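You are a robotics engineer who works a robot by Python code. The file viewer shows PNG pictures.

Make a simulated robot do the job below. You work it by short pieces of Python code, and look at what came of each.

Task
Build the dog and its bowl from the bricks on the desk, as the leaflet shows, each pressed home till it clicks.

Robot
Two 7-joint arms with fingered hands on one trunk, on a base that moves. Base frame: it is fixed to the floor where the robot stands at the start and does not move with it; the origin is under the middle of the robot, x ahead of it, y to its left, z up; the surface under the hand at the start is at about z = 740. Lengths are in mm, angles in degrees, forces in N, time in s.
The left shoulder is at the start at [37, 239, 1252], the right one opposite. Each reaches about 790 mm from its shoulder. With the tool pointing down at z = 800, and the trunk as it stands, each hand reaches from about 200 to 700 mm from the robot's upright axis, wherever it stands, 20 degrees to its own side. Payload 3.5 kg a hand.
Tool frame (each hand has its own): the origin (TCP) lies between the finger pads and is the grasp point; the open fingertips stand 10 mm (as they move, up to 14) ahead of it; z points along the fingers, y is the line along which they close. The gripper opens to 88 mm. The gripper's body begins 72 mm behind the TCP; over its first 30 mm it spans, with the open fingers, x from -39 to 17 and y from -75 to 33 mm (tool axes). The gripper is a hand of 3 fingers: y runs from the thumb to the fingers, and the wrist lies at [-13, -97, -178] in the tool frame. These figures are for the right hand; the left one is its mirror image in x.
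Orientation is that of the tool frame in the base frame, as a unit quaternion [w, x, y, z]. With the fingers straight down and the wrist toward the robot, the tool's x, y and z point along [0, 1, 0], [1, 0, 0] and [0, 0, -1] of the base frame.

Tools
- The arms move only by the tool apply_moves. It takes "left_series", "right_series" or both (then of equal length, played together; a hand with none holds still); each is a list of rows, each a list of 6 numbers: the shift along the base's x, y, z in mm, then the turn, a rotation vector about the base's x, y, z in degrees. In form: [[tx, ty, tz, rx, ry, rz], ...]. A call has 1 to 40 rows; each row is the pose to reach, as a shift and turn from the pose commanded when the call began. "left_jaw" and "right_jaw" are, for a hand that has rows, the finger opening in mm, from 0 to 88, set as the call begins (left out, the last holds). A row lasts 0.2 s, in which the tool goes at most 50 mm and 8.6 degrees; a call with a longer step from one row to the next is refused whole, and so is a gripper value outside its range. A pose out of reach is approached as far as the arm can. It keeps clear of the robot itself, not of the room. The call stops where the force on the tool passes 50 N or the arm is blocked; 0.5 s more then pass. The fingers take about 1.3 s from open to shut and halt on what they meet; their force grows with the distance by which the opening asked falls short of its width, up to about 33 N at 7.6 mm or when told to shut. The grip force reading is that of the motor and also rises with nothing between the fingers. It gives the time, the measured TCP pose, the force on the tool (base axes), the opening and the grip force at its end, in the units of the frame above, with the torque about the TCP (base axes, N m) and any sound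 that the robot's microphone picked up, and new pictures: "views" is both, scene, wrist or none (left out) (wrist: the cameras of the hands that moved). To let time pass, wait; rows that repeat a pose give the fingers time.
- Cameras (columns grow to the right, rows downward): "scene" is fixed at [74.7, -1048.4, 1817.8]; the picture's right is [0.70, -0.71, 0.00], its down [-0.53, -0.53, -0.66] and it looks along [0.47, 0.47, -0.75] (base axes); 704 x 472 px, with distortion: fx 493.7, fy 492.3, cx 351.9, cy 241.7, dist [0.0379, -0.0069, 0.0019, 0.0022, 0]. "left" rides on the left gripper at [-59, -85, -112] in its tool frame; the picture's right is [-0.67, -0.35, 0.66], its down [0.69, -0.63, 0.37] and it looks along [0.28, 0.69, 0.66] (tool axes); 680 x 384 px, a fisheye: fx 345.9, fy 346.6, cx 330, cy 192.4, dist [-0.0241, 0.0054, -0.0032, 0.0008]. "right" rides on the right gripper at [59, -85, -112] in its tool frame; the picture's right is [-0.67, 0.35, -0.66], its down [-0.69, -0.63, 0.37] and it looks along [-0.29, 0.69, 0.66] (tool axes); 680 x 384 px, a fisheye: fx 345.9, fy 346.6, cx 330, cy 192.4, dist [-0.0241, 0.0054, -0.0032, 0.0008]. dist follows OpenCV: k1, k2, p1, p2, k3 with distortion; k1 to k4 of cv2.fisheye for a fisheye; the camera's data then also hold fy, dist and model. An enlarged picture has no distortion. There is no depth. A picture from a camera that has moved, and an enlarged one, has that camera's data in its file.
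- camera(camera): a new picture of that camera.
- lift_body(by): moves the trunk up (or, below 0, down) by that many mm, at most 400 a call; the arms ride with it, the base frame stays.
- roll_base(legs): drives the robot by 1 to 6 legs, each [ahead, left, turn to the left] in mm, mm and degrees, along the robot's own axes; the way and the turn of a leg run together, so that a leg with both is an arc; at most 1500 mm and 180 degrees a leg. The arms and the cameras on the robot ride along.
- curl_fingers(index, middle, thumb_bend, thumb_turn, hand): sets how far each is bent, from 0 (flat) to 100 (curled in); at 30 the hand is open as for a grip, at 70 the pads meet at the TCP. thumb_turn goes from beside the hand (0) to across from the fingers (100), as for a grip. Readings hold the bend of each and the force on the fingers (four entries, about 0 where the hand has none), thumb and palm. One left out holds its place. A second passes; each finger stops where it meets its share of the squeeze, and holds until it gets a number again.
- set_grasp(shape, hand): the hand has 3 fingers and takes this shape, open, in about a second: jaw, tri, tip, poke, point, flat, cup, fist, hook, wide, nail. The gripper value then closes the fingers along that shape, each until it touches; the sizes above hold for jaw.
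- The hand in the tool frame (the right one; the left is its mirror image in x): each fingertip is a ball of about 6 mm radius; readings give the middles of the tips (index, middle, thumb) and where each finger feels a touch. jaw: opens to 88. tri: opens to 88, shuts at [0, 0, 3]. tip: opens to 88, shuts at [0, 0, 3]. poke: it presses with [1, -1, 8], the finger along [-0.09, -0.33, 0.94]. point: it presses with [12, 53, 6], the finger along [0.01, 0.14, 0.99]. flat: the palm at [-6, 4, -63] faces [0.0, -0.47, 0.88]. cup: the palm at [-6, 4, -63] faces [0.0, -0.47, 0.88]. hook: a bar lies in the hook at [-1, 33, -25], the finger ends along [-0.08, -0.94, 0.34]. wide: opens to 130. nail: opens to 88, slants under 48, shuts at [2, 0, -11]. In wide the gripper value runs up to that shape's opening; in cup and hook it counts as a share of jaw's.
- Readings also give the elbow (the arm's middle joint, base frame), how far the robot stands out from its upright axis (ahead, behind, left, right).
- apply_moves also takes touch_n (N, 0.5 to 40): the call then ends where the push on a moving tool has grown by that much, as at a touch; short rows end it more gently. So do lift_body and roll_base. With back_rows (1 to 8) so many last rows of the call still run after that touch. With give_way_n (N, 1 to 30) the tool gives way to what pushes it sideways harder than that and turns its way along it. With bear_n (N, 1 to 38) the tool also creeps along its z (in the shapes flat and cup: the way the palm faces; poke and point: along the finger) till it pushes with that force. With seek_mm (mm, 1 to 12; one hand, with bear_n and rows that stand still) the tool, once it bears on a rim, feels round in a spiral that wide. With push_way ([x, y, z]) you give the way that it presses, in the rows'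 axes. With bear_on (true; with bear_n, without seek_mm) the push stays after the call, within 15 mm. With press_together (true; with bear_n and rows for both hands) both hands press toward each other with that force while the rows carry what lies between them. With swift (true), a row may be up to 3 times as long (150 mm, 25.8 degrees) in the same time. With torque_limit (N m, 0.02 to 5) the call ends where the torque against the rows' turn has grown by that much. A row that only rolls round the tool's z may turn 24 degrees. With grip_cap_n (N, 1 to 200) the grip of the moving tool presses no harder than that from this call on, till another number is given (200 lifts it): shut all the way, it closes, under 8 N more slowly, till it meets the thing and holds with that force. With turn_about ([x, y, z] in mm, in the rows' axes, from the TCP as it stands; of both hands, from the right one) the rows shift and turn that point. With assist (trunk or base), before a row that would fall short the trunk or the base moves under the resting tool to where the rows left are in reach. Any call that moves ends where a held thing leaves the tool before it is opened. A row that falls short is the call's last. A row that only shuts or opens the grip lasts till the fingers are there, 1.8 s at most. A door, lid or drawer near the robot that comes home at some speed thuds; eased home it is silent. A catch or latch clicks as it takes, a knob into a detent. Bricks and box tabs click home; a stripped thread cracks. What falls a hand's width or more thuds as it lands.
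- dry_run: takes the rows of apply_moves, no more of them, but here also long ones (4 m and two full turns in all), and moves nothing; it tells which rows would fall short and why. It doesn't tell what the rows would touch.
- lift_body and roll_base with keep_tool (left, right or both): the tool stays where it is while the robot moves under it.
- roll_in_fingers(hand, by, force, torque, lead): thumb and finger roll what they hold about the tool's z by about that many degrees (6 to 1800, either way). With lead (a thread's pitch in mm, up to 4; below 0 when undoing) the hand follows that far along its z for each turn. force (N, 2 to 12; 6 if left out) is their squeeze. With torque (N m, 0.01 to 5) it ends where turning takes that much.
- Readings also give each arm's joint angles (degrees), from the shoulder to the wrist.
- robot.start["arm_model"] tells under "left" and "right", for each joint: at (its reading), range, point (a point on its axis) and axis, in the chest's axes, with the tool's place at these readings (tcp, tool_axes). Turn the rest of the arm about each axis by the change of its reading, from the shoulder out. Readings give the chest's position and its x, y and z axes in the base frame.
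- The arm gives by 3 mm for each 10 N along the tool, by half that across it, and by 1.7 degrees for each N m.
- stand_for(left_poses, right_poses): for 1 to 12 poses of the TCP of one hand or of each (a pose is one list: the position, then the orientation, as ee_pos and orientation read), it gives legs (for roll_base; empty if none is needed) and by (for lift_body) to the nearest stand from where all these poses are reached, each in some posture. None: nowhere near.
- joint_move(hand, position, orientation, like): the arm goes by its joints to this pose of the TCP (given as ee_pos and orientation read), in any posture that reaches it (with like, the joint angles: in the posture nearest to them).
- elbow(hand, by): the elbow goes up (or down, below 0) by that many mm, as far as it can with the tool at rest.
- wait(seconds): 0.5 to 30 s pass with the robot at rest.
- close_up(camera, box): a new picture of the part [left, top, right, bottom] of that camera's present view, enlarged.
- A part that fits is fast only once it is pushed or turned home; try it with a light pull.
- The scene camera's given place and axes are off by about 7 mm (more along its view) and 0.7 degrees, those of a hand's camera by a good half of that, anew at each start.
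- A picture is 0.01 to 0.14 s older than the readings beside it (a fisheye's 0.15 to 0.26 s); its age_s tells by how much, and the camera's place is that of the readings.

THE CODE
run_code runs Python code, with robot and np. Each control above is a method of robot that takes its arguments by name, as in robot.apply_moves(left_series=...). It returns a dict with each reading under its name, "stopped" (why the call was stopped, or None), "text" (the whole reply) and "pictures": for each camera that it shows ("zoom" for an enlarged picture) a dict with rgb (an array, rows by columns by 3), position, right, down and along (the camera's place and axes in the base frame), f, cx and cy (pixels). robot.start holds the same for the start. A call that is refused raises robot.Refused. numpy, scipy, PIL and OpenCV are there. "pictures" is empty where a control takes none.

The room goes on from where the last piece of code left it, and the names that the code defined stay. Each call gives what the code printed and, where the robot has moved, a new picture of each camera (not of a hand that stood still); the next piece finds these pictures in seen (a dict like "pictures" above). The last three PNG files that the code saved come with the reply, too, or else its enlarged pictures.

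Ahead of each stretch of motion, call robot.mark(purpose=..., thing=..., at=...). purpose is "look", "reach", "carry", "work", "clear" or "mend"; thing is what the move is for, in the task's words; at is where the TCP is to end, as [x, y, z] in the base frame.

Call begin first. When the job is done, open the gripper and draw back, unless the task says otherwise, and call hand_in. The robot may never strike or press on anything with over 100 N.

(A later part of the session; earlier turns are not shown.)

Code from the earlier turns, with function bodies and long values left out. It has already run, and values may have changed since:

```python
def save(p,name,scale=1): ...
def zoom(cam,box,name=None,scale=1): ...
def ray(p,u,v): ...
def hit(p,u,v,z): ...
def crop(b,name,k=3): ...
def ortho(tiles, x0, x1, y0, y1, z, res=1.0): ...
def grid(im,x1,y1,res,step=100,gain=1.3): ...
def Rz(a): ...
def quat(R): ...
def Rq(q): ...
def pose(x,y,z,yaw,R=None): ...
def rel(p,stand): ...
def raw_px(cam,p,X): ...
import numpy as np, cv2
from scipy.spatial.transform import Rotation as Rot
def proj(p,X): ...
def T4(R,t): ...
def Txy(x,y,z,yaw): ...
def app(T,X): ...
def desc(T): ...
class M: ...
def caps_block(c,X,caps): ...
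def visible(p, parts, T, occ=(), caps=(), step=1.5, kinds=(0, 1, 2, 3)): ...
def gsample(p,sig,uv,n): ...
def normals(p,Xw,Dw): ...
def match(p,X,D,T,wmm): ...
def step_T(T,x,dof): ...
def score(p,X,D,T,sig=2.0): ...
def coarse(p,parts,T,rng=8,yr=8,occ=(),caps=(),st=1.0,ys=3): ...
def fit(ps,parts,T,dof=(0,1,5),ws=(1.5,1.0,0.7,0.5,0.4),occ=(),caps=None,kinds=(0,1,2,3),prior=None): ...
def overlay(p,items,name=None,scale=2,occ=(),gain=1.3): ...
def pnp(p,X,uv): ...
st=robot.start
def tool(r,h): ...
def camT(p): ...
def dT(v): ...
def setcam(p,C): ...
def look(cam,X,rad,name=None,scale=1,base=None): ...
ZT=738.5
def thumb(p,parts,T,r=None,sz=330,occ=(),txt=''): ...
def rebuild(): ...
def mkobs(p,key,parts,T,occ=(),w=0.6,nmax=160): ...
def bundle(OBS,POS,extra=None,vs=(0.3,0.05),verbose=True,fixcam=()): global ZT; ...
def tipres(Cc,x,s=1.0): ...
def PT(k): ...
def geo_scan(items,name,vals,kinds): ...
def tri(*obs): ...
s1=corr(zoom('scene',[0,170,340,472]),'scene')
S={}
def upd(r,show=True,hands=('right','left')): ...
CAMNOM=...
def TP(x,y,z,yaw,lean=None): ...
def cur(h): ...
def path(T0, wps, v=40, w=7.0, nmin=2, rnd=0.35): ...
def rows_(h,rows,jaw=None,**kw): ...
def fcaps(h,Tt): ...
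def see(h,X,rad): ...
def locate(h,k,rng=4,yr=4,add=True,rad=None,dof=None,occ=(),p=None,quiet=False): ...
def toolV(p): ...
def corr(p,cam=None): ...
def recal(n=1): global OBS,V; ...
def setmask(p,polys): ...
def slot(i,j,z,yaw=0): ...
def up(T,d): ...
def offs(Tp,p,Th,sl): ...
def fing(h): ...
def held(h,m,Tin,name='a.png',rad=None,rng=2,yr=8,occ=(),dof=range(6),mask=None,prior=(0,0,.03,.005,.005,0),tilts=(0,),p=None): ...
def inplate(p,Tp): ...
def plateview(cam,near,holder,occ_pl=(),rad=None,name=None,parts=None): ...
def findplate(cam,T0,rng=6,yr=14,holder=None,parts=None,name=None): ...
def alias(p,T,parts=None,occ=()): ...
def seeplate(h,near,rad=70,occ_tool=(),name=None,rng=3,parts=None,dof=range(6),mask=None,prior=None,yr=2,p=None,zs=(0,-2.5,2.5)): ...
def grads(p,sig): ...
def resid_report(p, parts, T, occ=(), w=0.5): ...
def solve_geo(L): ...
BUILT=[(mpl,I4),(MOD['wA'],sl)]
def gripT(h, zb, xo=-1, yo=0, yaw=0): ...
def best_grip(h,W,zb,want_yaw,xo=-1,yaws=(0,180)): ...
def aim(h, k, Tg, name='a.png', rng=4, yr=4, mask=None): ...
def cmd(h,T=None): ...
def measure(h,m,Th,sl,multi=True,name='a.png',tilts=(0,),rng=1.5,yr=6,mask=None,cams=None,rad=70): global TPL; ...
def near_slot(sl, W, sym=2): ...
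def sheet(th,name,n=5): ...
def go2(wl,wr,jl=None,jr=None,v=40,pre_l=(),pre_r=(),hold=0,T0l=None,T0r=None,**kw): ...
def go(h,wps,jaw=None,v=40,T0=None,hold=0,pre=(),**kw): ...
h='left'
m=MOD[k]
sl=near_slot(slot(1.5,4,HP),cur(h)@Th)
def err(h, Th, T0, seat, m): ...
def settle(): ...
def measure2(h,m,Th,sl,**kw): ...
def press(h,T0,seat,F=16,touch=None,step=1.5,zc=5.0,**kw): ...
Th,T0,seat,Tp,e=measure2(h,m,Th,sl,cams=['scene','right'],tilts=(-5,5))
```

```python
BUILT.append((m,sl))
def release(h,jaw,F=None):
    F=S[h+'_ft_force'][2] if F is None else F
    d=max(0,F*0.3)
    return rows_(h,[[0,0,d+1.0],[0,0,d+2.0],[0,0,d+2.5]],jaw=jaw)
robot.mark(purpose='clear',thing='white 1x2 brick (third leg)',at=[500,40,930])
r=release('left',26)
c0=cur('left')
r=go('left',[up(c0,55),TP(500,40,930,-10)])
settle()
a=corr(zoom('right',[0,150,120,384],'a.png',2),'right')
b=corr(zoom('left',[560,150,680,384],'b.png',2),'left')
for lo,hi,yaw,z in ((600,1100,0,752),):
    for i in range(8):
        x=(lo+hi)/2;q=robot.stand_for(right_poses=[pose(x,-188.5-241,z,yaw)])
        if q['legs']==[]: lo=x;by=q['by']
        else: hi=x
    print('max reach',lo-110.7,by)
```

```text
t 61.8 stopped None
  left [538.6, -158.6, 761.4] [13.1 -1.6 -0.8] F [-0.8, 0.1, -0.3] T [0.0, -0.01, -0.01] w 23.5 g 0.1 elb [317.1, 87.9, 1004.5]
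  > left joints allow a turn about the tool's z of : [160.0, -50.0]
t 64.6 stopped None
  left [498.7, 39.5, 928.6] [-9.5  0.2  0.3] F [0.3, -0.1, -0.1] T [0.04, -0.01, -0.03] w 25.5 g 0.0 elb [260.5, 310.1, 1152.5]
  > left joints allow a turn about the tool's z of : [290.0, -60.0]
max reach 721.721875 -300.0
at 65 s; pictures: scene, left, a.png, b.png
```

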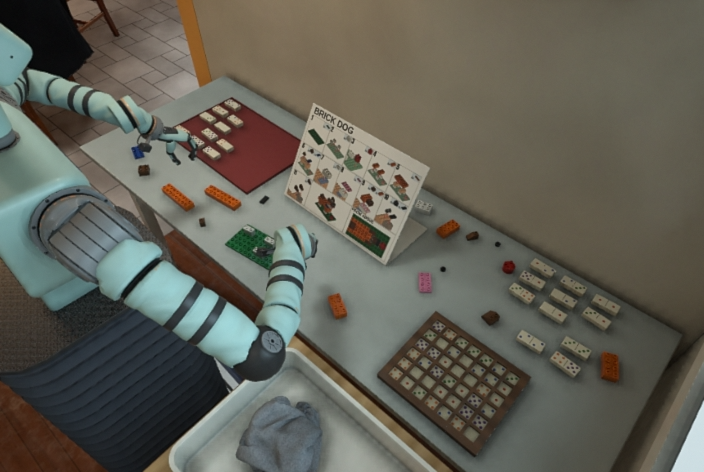

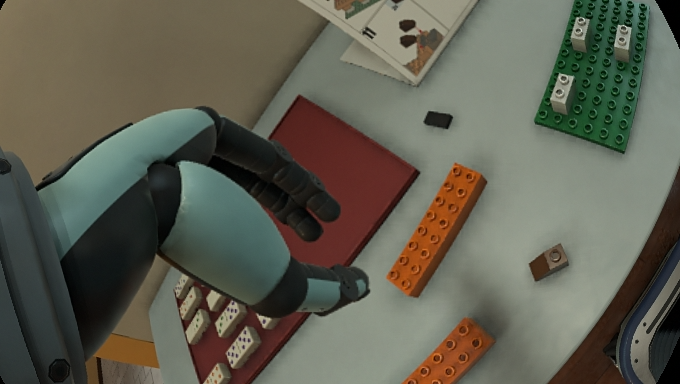

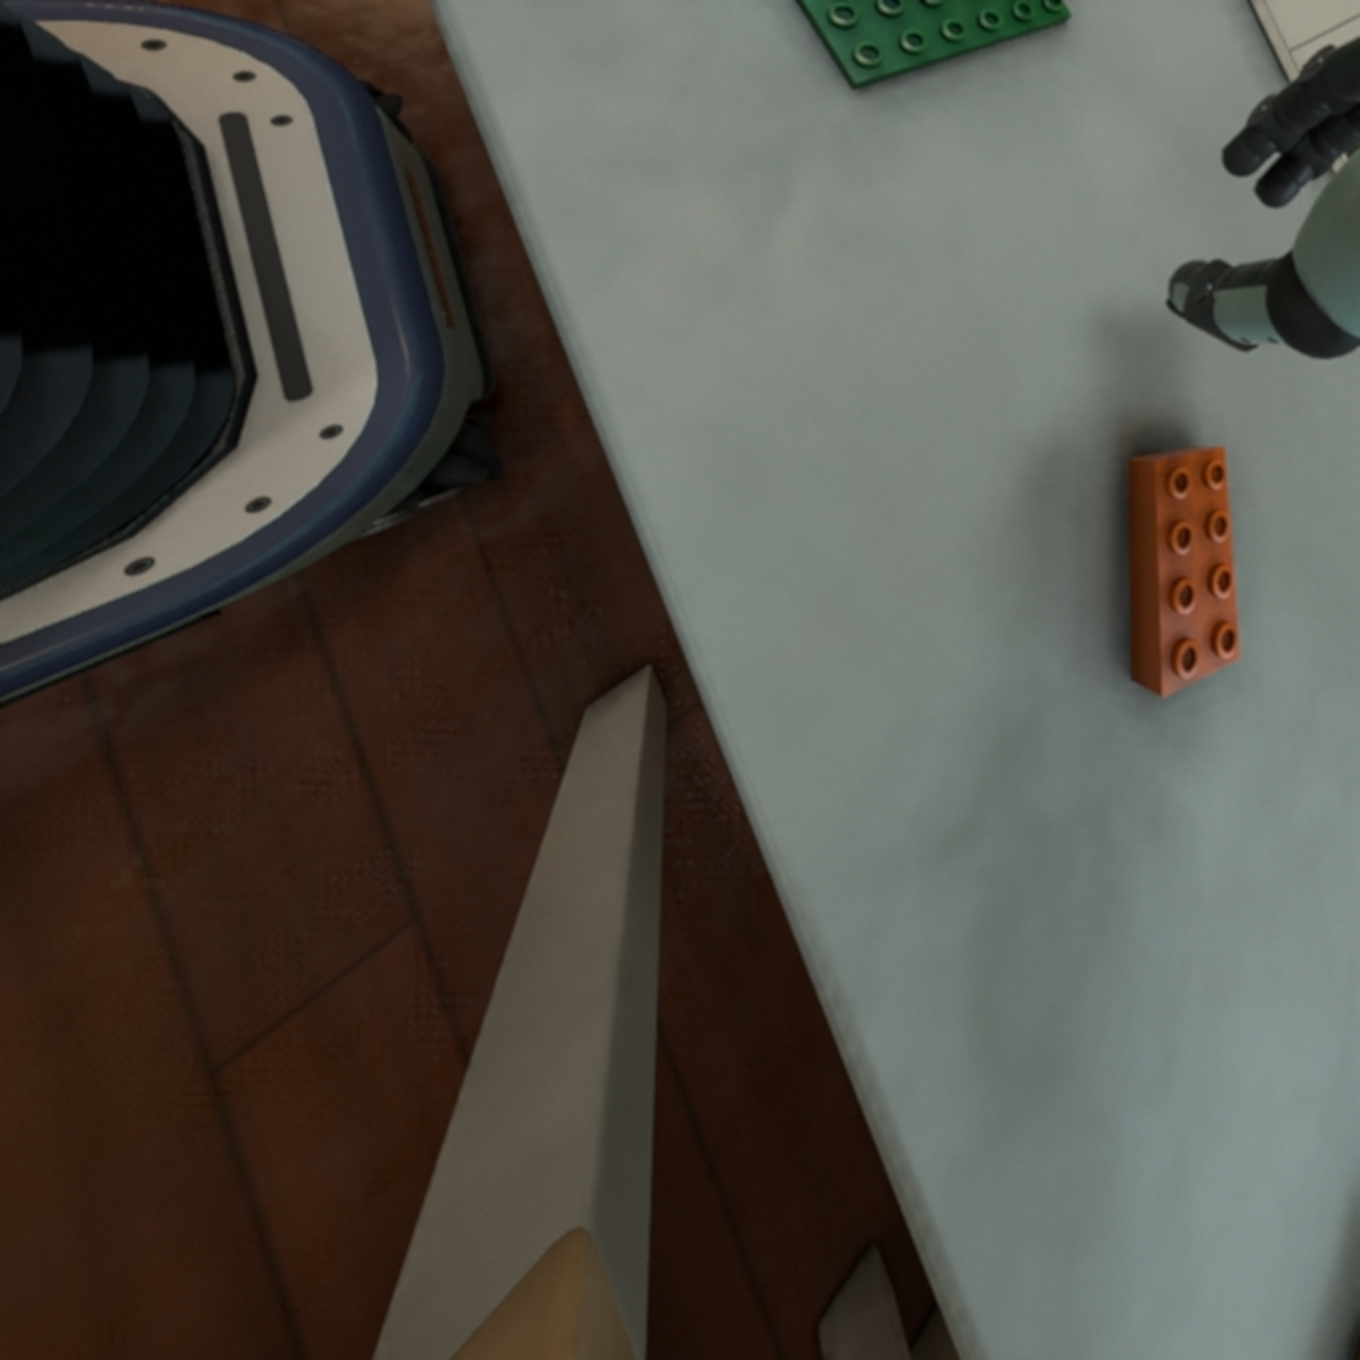

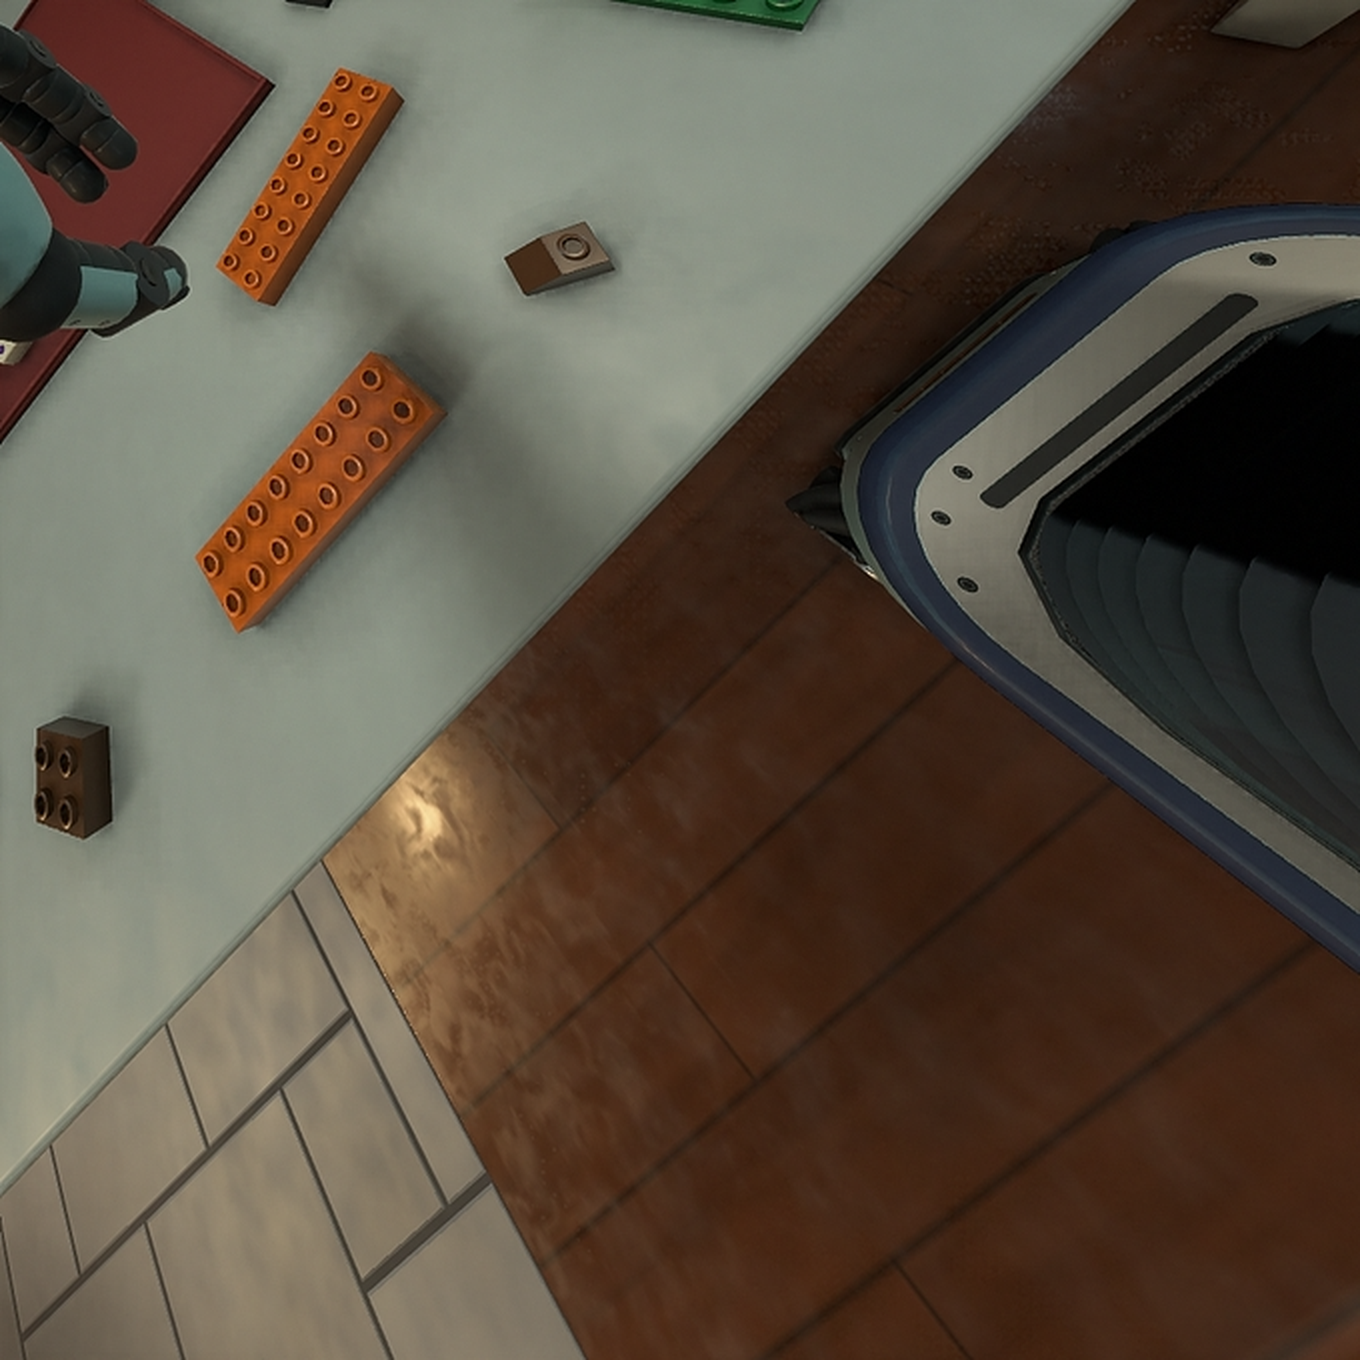

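```python
AM=st['arm_model']
def chestT(r=None):
    r=r or S;R=np.array(r['chest axes']).T;U,_,Vv=np.linalg.svd(R);return T4(U@Vv,r['chest position'])
def fk(h,q,C):
    A=AM[h];T=np.eye(4);pts=[];Ts=[]
    for i in range(7):
        p=np.array(A['point'][i]);ax=np.array(A['axis'][i]);ax=ax/np.linalg.norm(ax)
        pts.append(app(C@T,p))
        R=Rot.from_rotvec(ax*np.radians(q[i]-A['at'][i])).as_matrix();T=T@T4(R,p-R@p)
    Rt=np.array(A['tool_axes']).T;U,_,Vv=np.linalg.svd(Rt)
    return C@T@T4(U@Vv,A['tcp']),np.array(pts)
for h_ in('right','left'):
    T,pts=fk(h_,S[h_+'_joint angles'],chestT());print(h_,desc(T),S[h_+'_ee_pos'],pts.round(0).tolist(),S[h_+'_elbow'])
    print(' wrist in tool',app(np.linalg.inv(T),pts[4:]).round(0).tolist())
q=np.array(S['right_joint angles'])
for e_ in(2,10,20,30,45,60,90,144):
    q[3]=e_;T,pts=fk('right',q,chestT());print(e_,np.linalg.norm(pts[5]-pts[1]).round(0),end='; ')
s4=corr(zoom('scene',[0,120,300,472],'a.png',2),'scene')
save(s1,'b.png',2)
```

```text
right [537.36, -421.47, 852.75, 120.34, 0.12, 179.93] [538.9, -421.5, 850.1] [[135.0, -365.0, 1248.0], [142.0, -432.0, 1249.0], [164.0, -504.0, 1200.0], [239.0, -659.0, 1076.0], [320.0, -614.0, 1049.0], [460.0, -481.0, 1030.0], [488.0, -464.0, 987.0]] [238.0, -659.0, 1074.6]
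 wrist in tool [[-57.0, -285.0, -197.0], [-13.0, -97.0, -178.0], [-13.0, -64.0, -134.0]]
left [498.41, 38.76, 931.72, 80.3, -0.31, -179.97] [498.7, 39.5, 928.6] [[135.0, -19.0, 1249.0], [145.0, 48.0, 1251.0], [172.0, 130.0, 1225.0], [260.0, 311.0, 1155.0], [322.0, 241.0, 1131.0], [405.0, 67.0, 1110.0], [438.0, 61.0, 1066.0]] [260.5, 310.1, 1152.5]
 wrist in tool [[171.0, -208.0, -198.0], [13.0, -97.0, -178.0], [13.0, -64.0, -134.0]]
2 588.0; 10 590.0; 20 588.0; 30 582.0; 45 564.0; 60 537.0; 90 456.0; 144 237.0;
at 65 s; pictures: a.png, b.png
```

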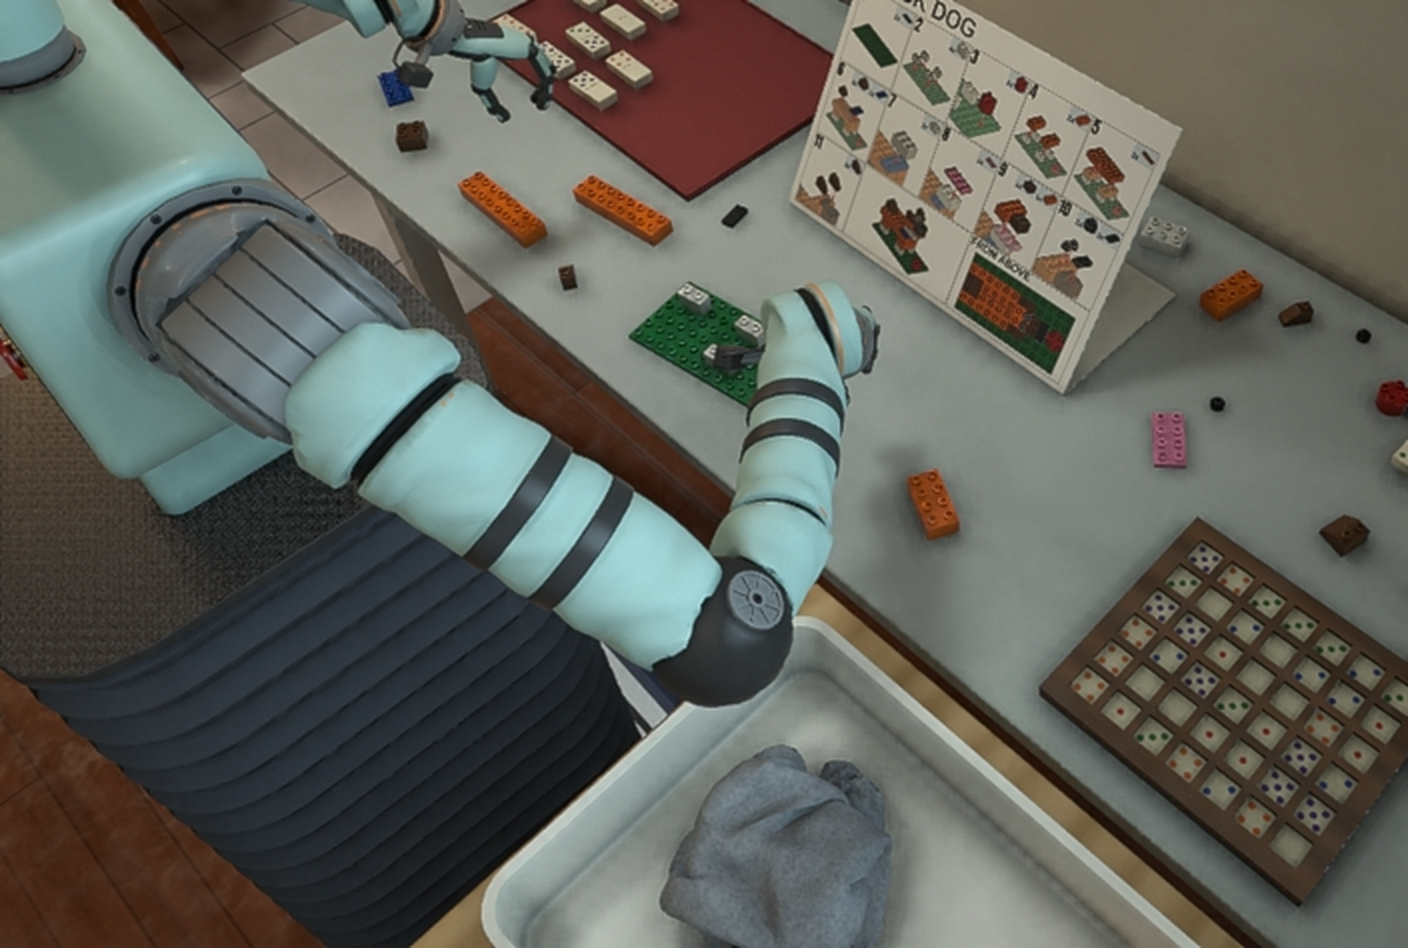

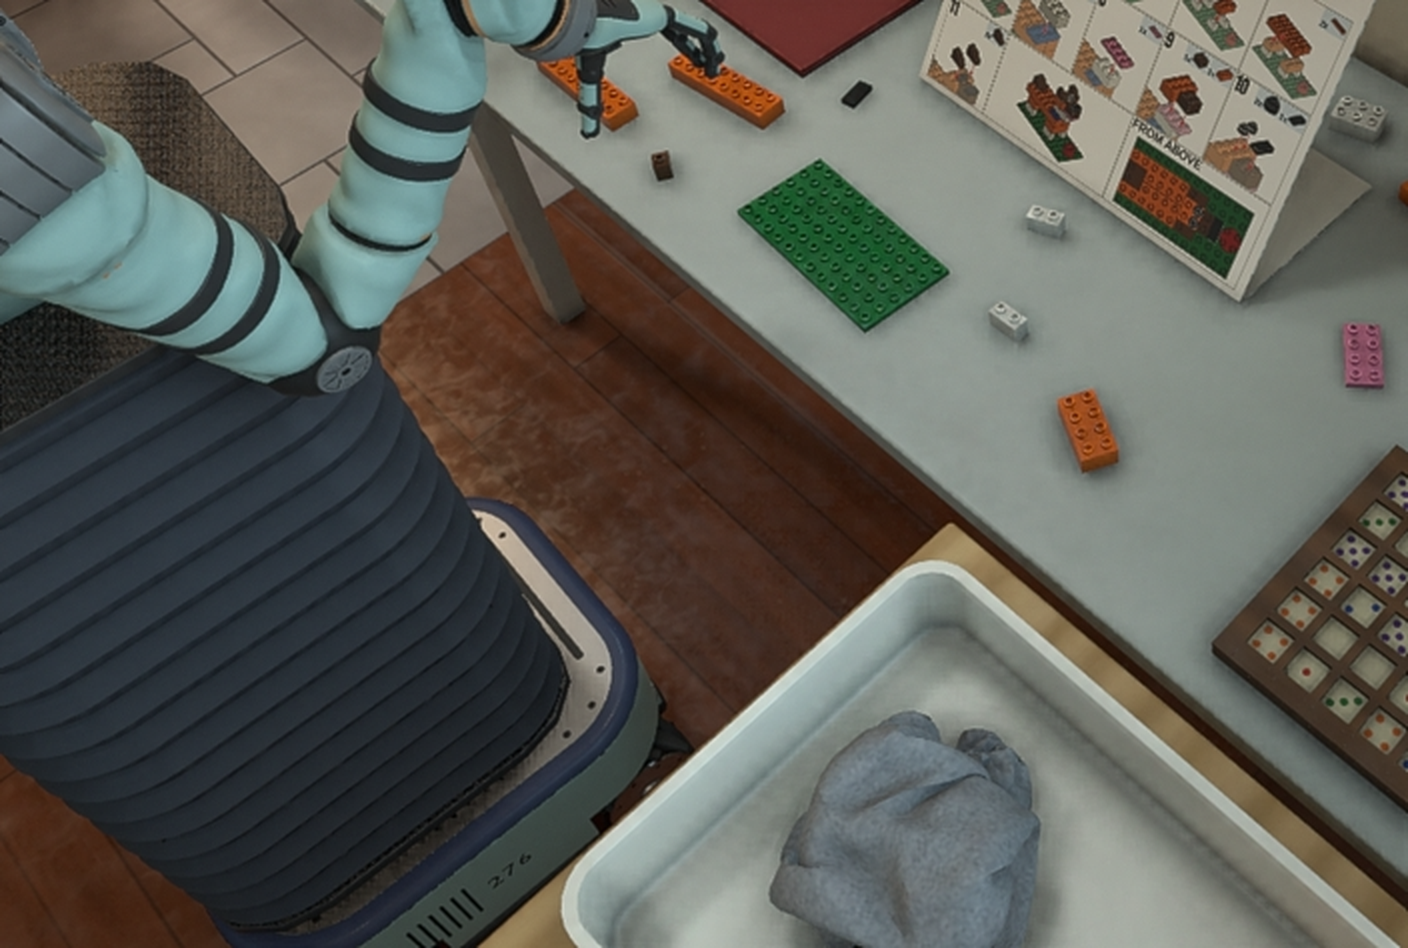

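```python
bx,by_=S['robot x, y, heading'][:2]
for nm,p,pts in(('right',a,[(255,375),(240,445),(130,535),(200,140),(160,100)]),('left',b,[(1045,497),(1020,552),(1065,640),(1290,315)])):
    print(nm,[(hit(p,u/2,v/2,238)[:2]-[bx,by_]).round(0).tolist() for u,v in pts])
s1b=dict(s1);s1b['position']=s1['position']+[bx+0.9,by_+1.2,0]
print('platform corner',tri((s1b,298,236),(s4,492,388))[0]-[bx,by_,0],tri((s1b,152,62),(s4,385,256))[0]-[bx,by_,0])
for z in(850,900): print(z,[(hit(s4,u/2,v/2,z)[:2]-[bx,by_]).round(0).tolist() for u,v in((30,683),(100,675),(370,505),(492,388))],[(hit(s1,u/2,v/2,z)[:2]).round(0).tolist() for u,v in((298,236),(283,190),(230,120),(152,62),(60,70),(0,428),(165,350))])
print('desk edge',[hit(a,u/2,v/2,ZT).round(0).tolist() for u,v in((435,0),(650,580),(955,1355))],[hit(b,u/2,v/2,ZT).round(0).tolist() for u,v in((1135,0),(600,575))])
print('side table corner',hit(a,580/2,1228/2,779).round(0),tri((s4,815,585),(a,580,1228)))
```

```text
right [[163.0, -78.0], [153.0, -118.0], [118.0, -148.0], [162.0, 86.0], [152.0, 118.0]]
left [[162.0, 73.0], [151.0, 115.0], [115.0, 146.0], [160.0, -105.0]]
platform corner [ 157.3 -111.6  973. ] [ 136.3  -82.6 1130. ]
850 [[-233.0, -6.0], [-191.0, -38.0], [40.0, -43.0], [186.0, -4.0]] [[168.0, 20.0], [182.0, 77.0], [187.0, 190.0], [168.0, 312.0], [105.0, 360.0], [-76.0, -4.0], [41.0, -19.0]]
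900 [[-223.0, -50.0], [-184.0, -81.0], [36.0, -85.0], [174.0, -48.0]] [[163.0, -35.0], [177.0, 20.0], [181.0, 127.0], [163.0, 243.0], [103.0, 288.0], [-69.0, -57.0], [43.0, -71.0]]
desk edge [[420.0, -286.0, 739.0], [427.0, -440.0, 739.0], [437.0, -615.0, 739.0]] [[411.0, -177.0, 739.0], [396.0, 55.0, 739.0]]
side table corner [ 405. -513.  779.] (array([ 402., -521.,  763.]), [np.float64(0.6), np.float64(3.4)])
at 65 s; pictures: none, as the robot has not moved
```

```python
def chest_at(stand,by):
    # by: trunk height against the start
    pit=np.radians(2.78-0.0547*by);z=1249.4+by*1.0
    R=Rot.from_rotvec([0,pit,0]).as_matrix()
    return Txy(stand[0],stand[1],0,stand[2])@T4(R,[-27+293*np.sin(pit),0,z])
def jac(h,q,C):
    T,_=fk(h,q,C);J=np.zeros((6,7))
    for i in range(7):
        q2=np.array(q,float);q2[i]+=0.01;T2,_=fk(h,q2,C)
        J[:3,i]=(T2[:3,3]-T[:3,3])/0.01;J[3:,i]=Rot.from_matrix(T2[:3,:3]@T[:3,:3].T).as_rotvec(degrees=True)*3/0.01
    return T,J
def ik(h,q,C,Tg,it=12):
    q=np.array(q,float);lo,hi=np.array(AM[h]['range']).T
    for _ in range(it):
        T,J=jac(h,q,C);e=np.r_[Tg[:3,3]-T[:3,3],Rot.from_matrix(Tg[:3,:3]@T[:3,:3].T).as_rotvec(degrees=True)*3]
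        if np.linalg.norm(e)<0.2: break
        dq=J.T@np.linalg.solve(J@J.T+0.05*np.eye(6),e);dq*=min(1,10/np.abs(dq).max());q=np.clip(q+dq,lo+1,hi-1)
    return q,np.linalg.norm(e)
# check against the earlier trunk move
q=np.array([19.6,13.1,-5.7,140.9,67.9,-149.8,79.9])
for b_ in np.linspace(-103,0,11): q,e=ik('right',q,chest_at((110.8,-189.5,0),b_),TP(512.8,-393.1,906.3,0))
print(fk('right',q,chest_at((110.8,-189.5,0),0))[1][3].round(0),'was [190,-544,976]')
robot.mark(purpose='reach',thing='white 1x2 brick (fourth leg, behind the leaflet)',at=[680,-580,851])
r=upd(robot.roll_base(legs=[[128,-170,3]]));print(r['robot x, y, heading'],r['stands out'])
ST=S['robot x, y, heading']
for h_ in('right','left'):
    q=np.array(S[h_+'_joint angles']);T=cur(h_)
    for b_ in np.arange(0,-281,-10):
        q,e=ik(h_,q,chest_at(ST,b_),T)
        if b_%70==0: print(h_,b_,fk(h_,q,chest_at(ST,b_))[1][[1,3,5]].round(0).tolist(),q.round(0),e.round(1))
```

```text
[ 190. -545.  974.] was [190,-544,976]
t 67.4 stopped None
  right [683.8, -563.4, 850.3] [33.3  0.   0. ] F [-0.3, -0.9, -0.6] T [0.03, 0.01, -0.02] w 29.2 g 0.0 elb [396.8, -819.3, 1077.9]
  left [620.5, -106.8, 928.4] [-6.6  0.2  0.3] F [0.6, -0.8, -0.6] T [0.0, 0.02, 0.0] w 25.5 g 0.0 elb [365.9, 153.4, 1152.3]
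[240.5, -355.2, 2.9] [481.0, 248.0, 568.0, 546.0]
right 0 [[285.0, -594.0, 1249.0], [397.0, -814.0, 1075.0], [610.0, -627.0, 1028.0]] [ 20.  54. -40. 107.  57. -56.  32.] 0.1
right -70 [[305.0, -593.0, 1177.0], [416.0, -839.0, 1040.0], [610.0, -627.0, 1028.0]] [ 24.  63. -34. 121.  64. -66.  41.] 0.0
right -140 [[326.0, -592.0, 1104.0], [439.0, -858.0, 1015.0], [610.0, -627.0, 1028.0]] [ 30.  72. -28. 131.  75. -72.  50.] 0.0
right -210 [[347.0, -590.0, 1032.0], [458.0, -870.0, 1002.0], [610.0, -627.0, 1028.0]] [ 37.  83. -20. 138.  89. -75.  55.] 0.0
right -280 [[367.0, -589.0, 959.0], [465.0, -873.0, 993.0], [610.0, -627.0, 1028.0]] [ 44.  95.  -9. 140. 105. -76.  57.] 0.0
left 0 [[264.0, -115.0, 1251.0], [368.0, 151.0, 1152.0], [526.0, -84.0, 1107.0]] [ 31.  69. -52. 130.  50. -76.  85.] 0.1
left -70 [[286.0, -114.0, 1179.0], [387.0, 166.0, 1129.0], [526.0, -84.0, 1107.0]] [ 39.  78. -46. 140.  64. -83.  91.] 0.0
left -140 [[307.0, -114.0, 1107.0], [399.0, 175.0, 1107.0], [545.0, -73.0, 1107.0]] [ 47.  87. -34. 143.  82. -88.  94.] 30.5
left -210 [[327.0, -113.0, 1034.0], [407.0, 177.0, 1069.0], [550.0, -68.0, 1116.0]] [ 52.  92. -16. 143. 105. -96.  94.] 38.5
left -280 [[349.0, -113.0, 964.0], [421.0, 173.0, 1031.0], [535.0, -78.0, 1114.0]] [  65.   97.   -7.  143.  126. -104.   96.] 15.5
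at 67 s; pictures: scene, right, left
```

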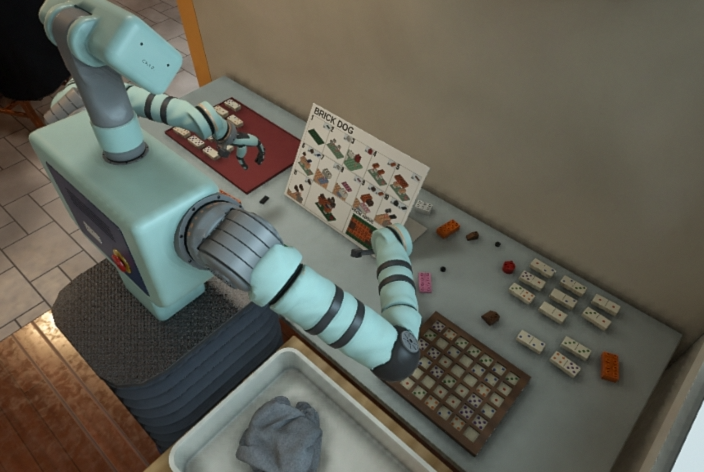

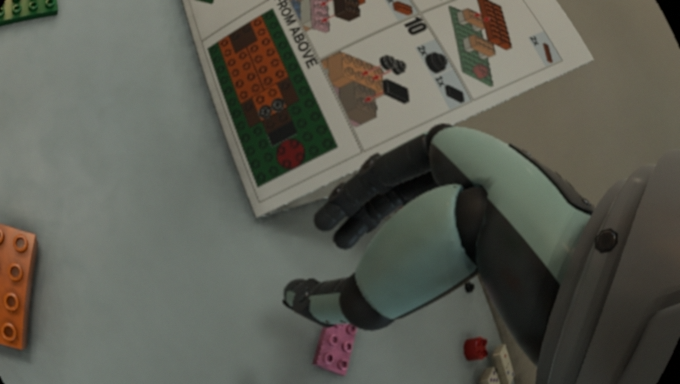

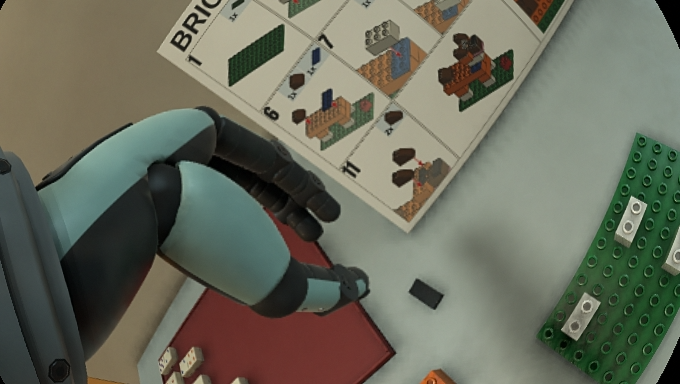

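```python
LF=np.array([[722,-97,739],[742,-522,739],[889,-516,1004],[872,-90,1002]],float)
def d_quad(P,Q):
    o=Q[0];e1=Q[1]-o;L1=np.linalg.norm(e1);e1=e1/L1;e2=Q[3]-o;e2=e2-(e2@e1)*e1;L2=np.linalg.norm(e2);e2=e2/L2
    d=P-o;u=np.clip(d@e1,0,L1);v=np.clip(d@e2,0,L2)
    return np.linalg.norm(d-u[:,None]*e1-v[:,None]*e2,axis=1)
def d_box(P,lo,hi): return np.linalg.norm(np.maximum(np.maximum(np.array(lo)-P,P-np.array(hi)),0),axis=1)
def body(h,q,C,jaw=30):
    T,p=fk(h,q,C);B=[];sx=1 if h=='right' else -1
    def seg(a,b,r0,r1,n,nm):
        for u in np.linspace(0,1,n): B.append((*(a+u*(b-a)),r0+u*(r1-r0),nm))
    seg(p[0],p[1],72,70,2,0);seg(p[1],p[3],60,50,9,1);seg(p[3],p[5],46,42,12,2);seg(p[5],p[6],50,42,3,3)
    t=lambda x,y,z:app(T,[sx*x,y,z])
    seg(t(-13,-50,-115),t(-8,10,-80),38,24,4,4);seg(t(59,-85,-112),t(20,-70,-125),22,15,2,5)
    w=jaw/2+6
    for x in(6,-11): seg(t(x,w,3),t(x,w+14,-30),7,9,3,6);seg(t(x,w+14,-30),t(x,32,-70),9,11,3,6)
    seg(t(0,-w,3),t(0,-w-14,-25),7,9,3,6);seg(t(0,-w-14,-25),t(-4,-40,-70),10,18,3,6)
    return np.array(B),T,p
PN=['shoulder','upperarm','forearm','wrist','hand','camera','finger']
def clear(B):
    P=B[:,:3];r=B[:,3]
    D={'leaflet':d_quad(P,LF),'wall':(1025-0.055*P[:,1])-P[:,0],'bin':d_box(P,[-200,-1200,700],[366,-574,868]),'cart':d_box(P,[-200,-1200,600],[420,-518,779]),
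       'desk':d_box(P,[405,-1180,700],[1100,590,739])+np.where(B[:,4]==6,100,0),'dice':d_box(P,[478,-1005,700],[728,-712,778]),
       'domR':np.minimum(d_box(P,[895,-1060,700],[1070,-800,760]),d_box(P,[785,-1065,700],[900,-900,760])),'tray':d_box(P,[620,-15,700],[950,460,765])}
    return {k:(round(float((v-r).min())),PN[int(B[(v-r).argmin(),4])]) for k,v in D.items()}
def sim(h,rows,q=None,C=None,T0=None,jaw=30,show=True,lim=60):
    q=np.array(S[h+'_joint angles'] if q is None else q,float);C=chestT() if C is None else C
    T0=fk(h,q,C)[0] if T0 is None else T0;worst={};me=0;prev=np.zeros(6)
    for rw in rows:
        for u in(0.5,1):
            w=prev+u*(np.array(rw)-prev)
            q,e=ik(h,q,C,T4(Rot.from_rotvec(np.radians(w[3:])).as_matrix()@T0[:3,:3],T0[:3,3]+w[:3]));me=max(me,e)
            B,T,p=body(h,q,C,jaw)
            for k,v in clear(B).items():
                if k not in worst or v[0]<worst[k][0]: worst[k]=v
        prev=np.array(rw,float)
    if show: print(h,'ikerr',round(me,1),'elbow',p[3].round(0),'wrist',p[5].round(0),'q',q.round(0),{k:v for k,v in worst.items() if v[0]<lim})
    return q,worst,me
def simw(h,wps,q=None,C=None,**kw):
    q=np.array(S[h+'_joint angles'] if q is None else q,float);C=chestT() if C is None else C
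    T0=fk(h,q,C)[0] if kw.get('T0') is None else kw['T0']
    return sim(h,path(T0,wps if isinstance(wps,list) else [wps]),q,C,**kw)
def simlift(h,q,b0,b1,stand=None):
    stand=stand or ST;T=fk(h,q,chest_at(stand,b0))[0];worst={};me=0
    for b_ in np.linspace(b0,b1,int(abs(b1-b0)/15)+2):
        q,e=ik(h,q,chest_at(stand,b_),T);me=max(me,e);B,_,p=body(h,q,chest_at(stand,b_))
        for k,v in clear(B).items():
            if k not in worst or v[0]<worst[k][0]: worst[k]=v
    print(h,'lift ikerr',round(me,1),'elbow',p[3].round(0),'q',q.round(0),{k:v for k,v in worst.items() if v[0]<60});return q
Tlook=TP(835,-650,860,10,[0,-40,0]);print(Tlook.round(2))
Cc=Tlook@CAMNOM['right'];pc={};setcam(pc,Cc);print(Cc[:3,3],[raw_px('right',pc,[985,y,750]).round(0).tolist() for y in(-454,-380,-300,-200)])
qr,_,_=simw('right',[TP(740,-630,855,22,[0,-15,0]),Tlook]);Tpark=TP(640,70,890,-15)
ql,_,_=simw('left',Tpark)
simlift('right',qr,0,-270);simlift('left',ql,0,-270);
```

```text
[[-1.30e-01  9.80e-01  1.10e-01  8.35e+02]
 [ 7.50e-01  1.70e-01 -6.30e-01 -6.50e+02]
 [-6.40e-01  0.00e+00 -7.70e-01  8.60e+02]
 [ 0.00e+00  0.00e+00  0.00e+00  1.00e+00]]
[ 730.94171345 -549.35162239  907.87250866] [[258.0, -93.0], [257.0, -161.0], [258.0, -219.0], [261.0, -272.0]]
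right ikerr 0.1 elbow [ 485. -720. 1053.] wrist [ 721. -564. 1004.] q [ 37.  35. -43.  77.  21. -82.  51.] {}
left ikerr 0.2 elbow [ 325.  178. 1232.] wrist [ 550.  107. 1068.] q [ 31.  88. -62. 104.  69. -23.  29.] {}
right lift ikerr 0.0 elbow [ 584. -698.  791.] q [  55.   34.   -4.  118.   63. -154.   53.] {'bin': (24, 'upperarm'), 'desk': (2, 'upperarm'), 'dice': (-31, 'upperarm')}
left lift ikerr 0.1 elbow [ 274.  119. 1154.] q [ 62. 138. -55. 127. 140. -39.  -4.] {}
at 67 s; pictures: none, as the robot has not moved
```

```python
for Tlook in (TP(835,-630,860,10,[0,40,0]),TP(820,-620,870,15,[0,45,0]),TP(850,-620,900,15,[0,45,0])):
    Cc=Tlook@CAMNOM['right'];pc={};setcam(pc,Cc);print(Cc[:3,3].round(),[raw_px('right',pc,[985,y,750]).round(0).tolist() for y in(-454,-380,-300,-200)])
    for D_ in ([950,-200,750],[950,-300,750],[1020,-200,750]):
        t=(-520-Cc[1,3])/(D_[1]-Cc[1,3]);X=Cc[:3,3]+t*(np.array(D_)-Cc[:3,3]);print('   passes behind the sheet by',round(X[0]-(742+(X[2]-739)*0.555)))
    qr,_,_=simw('right',[TP(740,-630,860,22,[0,15,0]),Tlook])
    simlift('right',qr,0,-270)
```

```text
[ 756. -671.  984.] [[252.0, 150.0], [208.0, 130.0], [170.0, 113.0], [134.0, 97.0]]
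   passes behind the sheet by -18
   passes behind the sheet by 10
   passes behind the sheet by 4
right ikerr 0.2 elbow [ 489. -748. 1078.] wrist [ 761. -769.  988.] q [ 38.  41. -27.  45. 121. -58.  -7.] {}
right lift ikerr 0.0 elbow [ 489. -864.  949.] q [ 46.  84. -18.  97. 127. -60.  39.] {'bin': (32, 'shoulder')}
[ 748. -678.  991.] [[293.0, 161.0], [250.0, 142.0], [213.0, 126.0], [177.0, 110.0]]
   passes behind the sheet by -23
   passes behind the sheet by 6
   passes behind the sheet by 0
right ikerr 0.2 elbow [ 491. -747. 1079.] wrist [ 761. -775.  987.] q [ 39.  40. -26.  44. 129. -66.  -9.] {}
right lift ikerr 0.0 elbow [ 488. -864.  943.] q [ 44.  82. -16.  96. 136. -64.  34.] {'bin': (32, 'shoulder')}
[ 778. -678. 1021.] [[279.0, 194.0], [237.0, 172.0], [201.0, 153.0], [167.0, 134.0]]
   passes behind the sheet by -14
   passes behind the sheet by 14
   passes behind the sheet by 9
right ikerr 0.2 elbow [ 521. -730. 1102.] wrist [ 791. -775. 1017.] q [ 47.  39. -26.  35. 130. -71.  -8.] {}
right lift ikerr 0.0 elbow [ 519. -848.  945.] q [ 55.  79. -20.  88. 137. -71.  38.] {'bin': (34, 'shoulder')}
at 67 s; pictures: none, as the robot has not moved
```

```python
Tmid=TP(830,-640,860,12,[0,40,0]);Tlook=TP(915,-580,815,15,[0,48,0])
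qr,_,_=simw('right',[TP(740,-630,860,22,[0,15,0]),Tmid]);qr=simlift('right',qr,0,-260)
q2,w,me=simw('right',Tlook,qr,chest_at(ST,-260))
Cc=Tlook@CAMNOM['right'];pc={};setcam(pc,Cc);print(Cc[:3,3].round(),[raw_px('right',pc,[985,y,750]).round(0).tolist() for y in(-454,-380,-300,-200)])
assert min(v[0] for v in w.values())>25
robot.mark(purpose='reach',thing='white 1x2 brick (fourth leg, behind the leaflet)',at=[915,-580,815])
r=go2(Tpark,[TP(740,-630,860,22,[0,15,0]),Tmid])
r=upd(robot.lift_body(by=-260,keep_tool='both'));print(r['chest position'],r['chest axes'],r['trunk travel left (down, up)'],chest_at(ST,-260)[:3,3])
```

```text
right ikerr 0.2 elbow [ 491. -749. 1081.] wrist [ 761. -781.  988.] q [ 39.  41. -27.  43. 124. -62.  -9.] {}
right lift ikerr 0.0 elbow [ 485. -864.  954.] q [ 44.  83. -18.  95. 131. -62.  34.] {'bin': (42, 'shoulder')}
right ikerr 0.2 elbow [ 576. -787.  895.] wrist [ 858. -741.  925.] q [ 61.  59. -27.  69. 129. -69.  26.] {'bin': (43, 'shoulder')}
[ 844. -644.  934.] [[257.0, 186.0], [207.0, 161.0], [168.0, 142.0], [134.0, 125.0]]
t 70.1 stopped None
  left [639.8, 71.0, 891.0] [-15.    0.    0.2] F [-0.3, 0.9, 0.1] T [-0.02, -0.03, -0.02] w 25.5 g 0.1 elb [322.0, 180.2, 1232.4]
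  right [828.5, -640.0, 861.2] [12.1 -0.  39.8] F [-0.2, 0.6, -0.1] T [0.01, 0.0, 0.02] w 29.2 g 0.0 elb [489.2, -750.4, 1082.5]
  > left joints allow a turn about the tool's z of : [0.0, 0.0]
  > right joints allow a turn about the tool's z of : [100.0, -10.0]
t 74.5 stopped None
  right [829.0, -639.8, 862.1] [12.  -0.1 39.8] F [-0.5, 1.2, 0.2] T [-0.01, -0.01, 0.02] w 29.2 g 0.1 elb [483.8, -872.4, 969.4]
  left [641.4, 70.3, 892.7] [-15.   -0.1   0.1] F [-1.0, -0.6, 1.2] T [0.0, -0.01, 0.04] w 25.5 g 0.0 elb [267.0, 99.7, 1144.5]
[332.7, -350.9, 966.4] [[0.9205, 0.0492, -0.3876], [-0.0533, 0.9986, 0.0002], [0.3871, 0.0205, 0.9218]] [-64.0, 391.0] [ 299.09954884 -352.23147492  989.4       ]
at 74 s; pictures: scene, right, left
```

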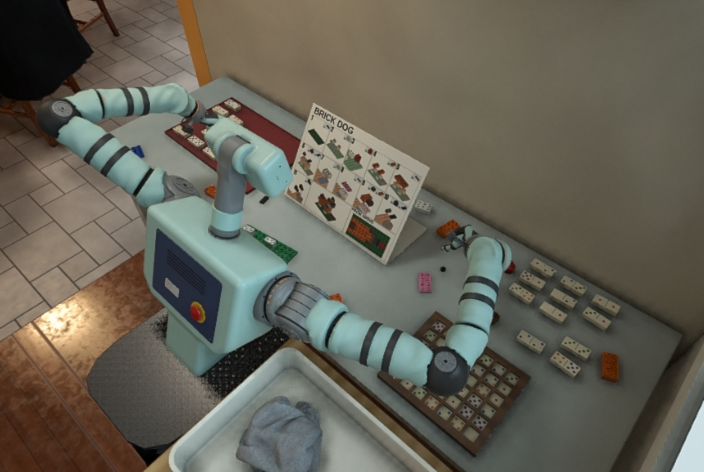

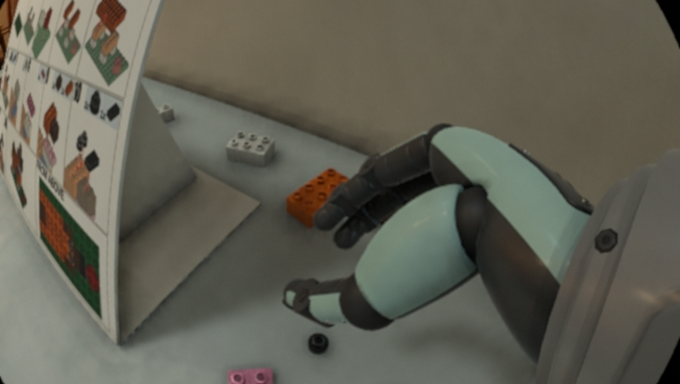

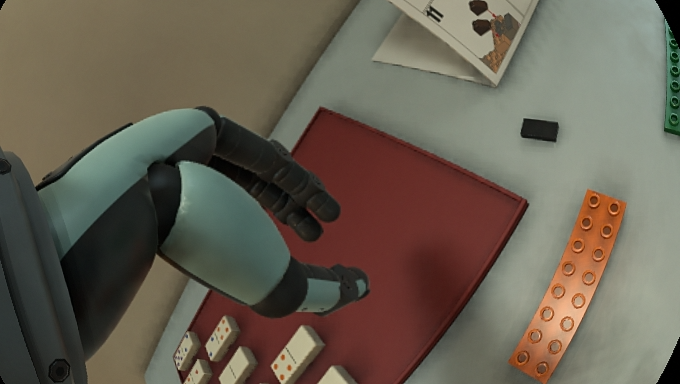

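```python
settle()
pz=corr(zoom('right',[130,60,290,220],'a.png',2),'right')
pd=corr(zoom('right',[140,85,195,140],'b.png',2),'right')
sb=corr(zoom('scene',[200,250,400,420],'c.png',2),'scene')
print(clear(body('right',S['right_joint angles'],chestT())[0]))
for k in('w23','o2','e1'): locate('right',k,add=False)
```

```text
{'leaflet': (108, 'finger'), 'wall': (182, 'finger'), 'bin': (18, 'shoulder'), 'cart': (102, 'shoulder'), 'desk': (143, 'shoulder'), 'dice': (124, 'finger'), 'domR': (173, 'hand'), 'tray': (521, 'shoulder')}
right w23 [978.6, -450.82, 739.46, -72.24, 0.0, 0.0] d [-2.08  1.69  0.74] 0.071 494 538
right o2 [963.16, -557.65, 739.14, -8.09, 0.0, 0.0] d [-1.66  2.53  0.41] 0.074 503 536
right e1 [838.42, -638.61, 738.83, 13.09, 0.0, 0.0] d [-1.02  2.76  0.11] 0.07 111 119
at 75 s; pictures: scene, a.png, b.png, c.png
```

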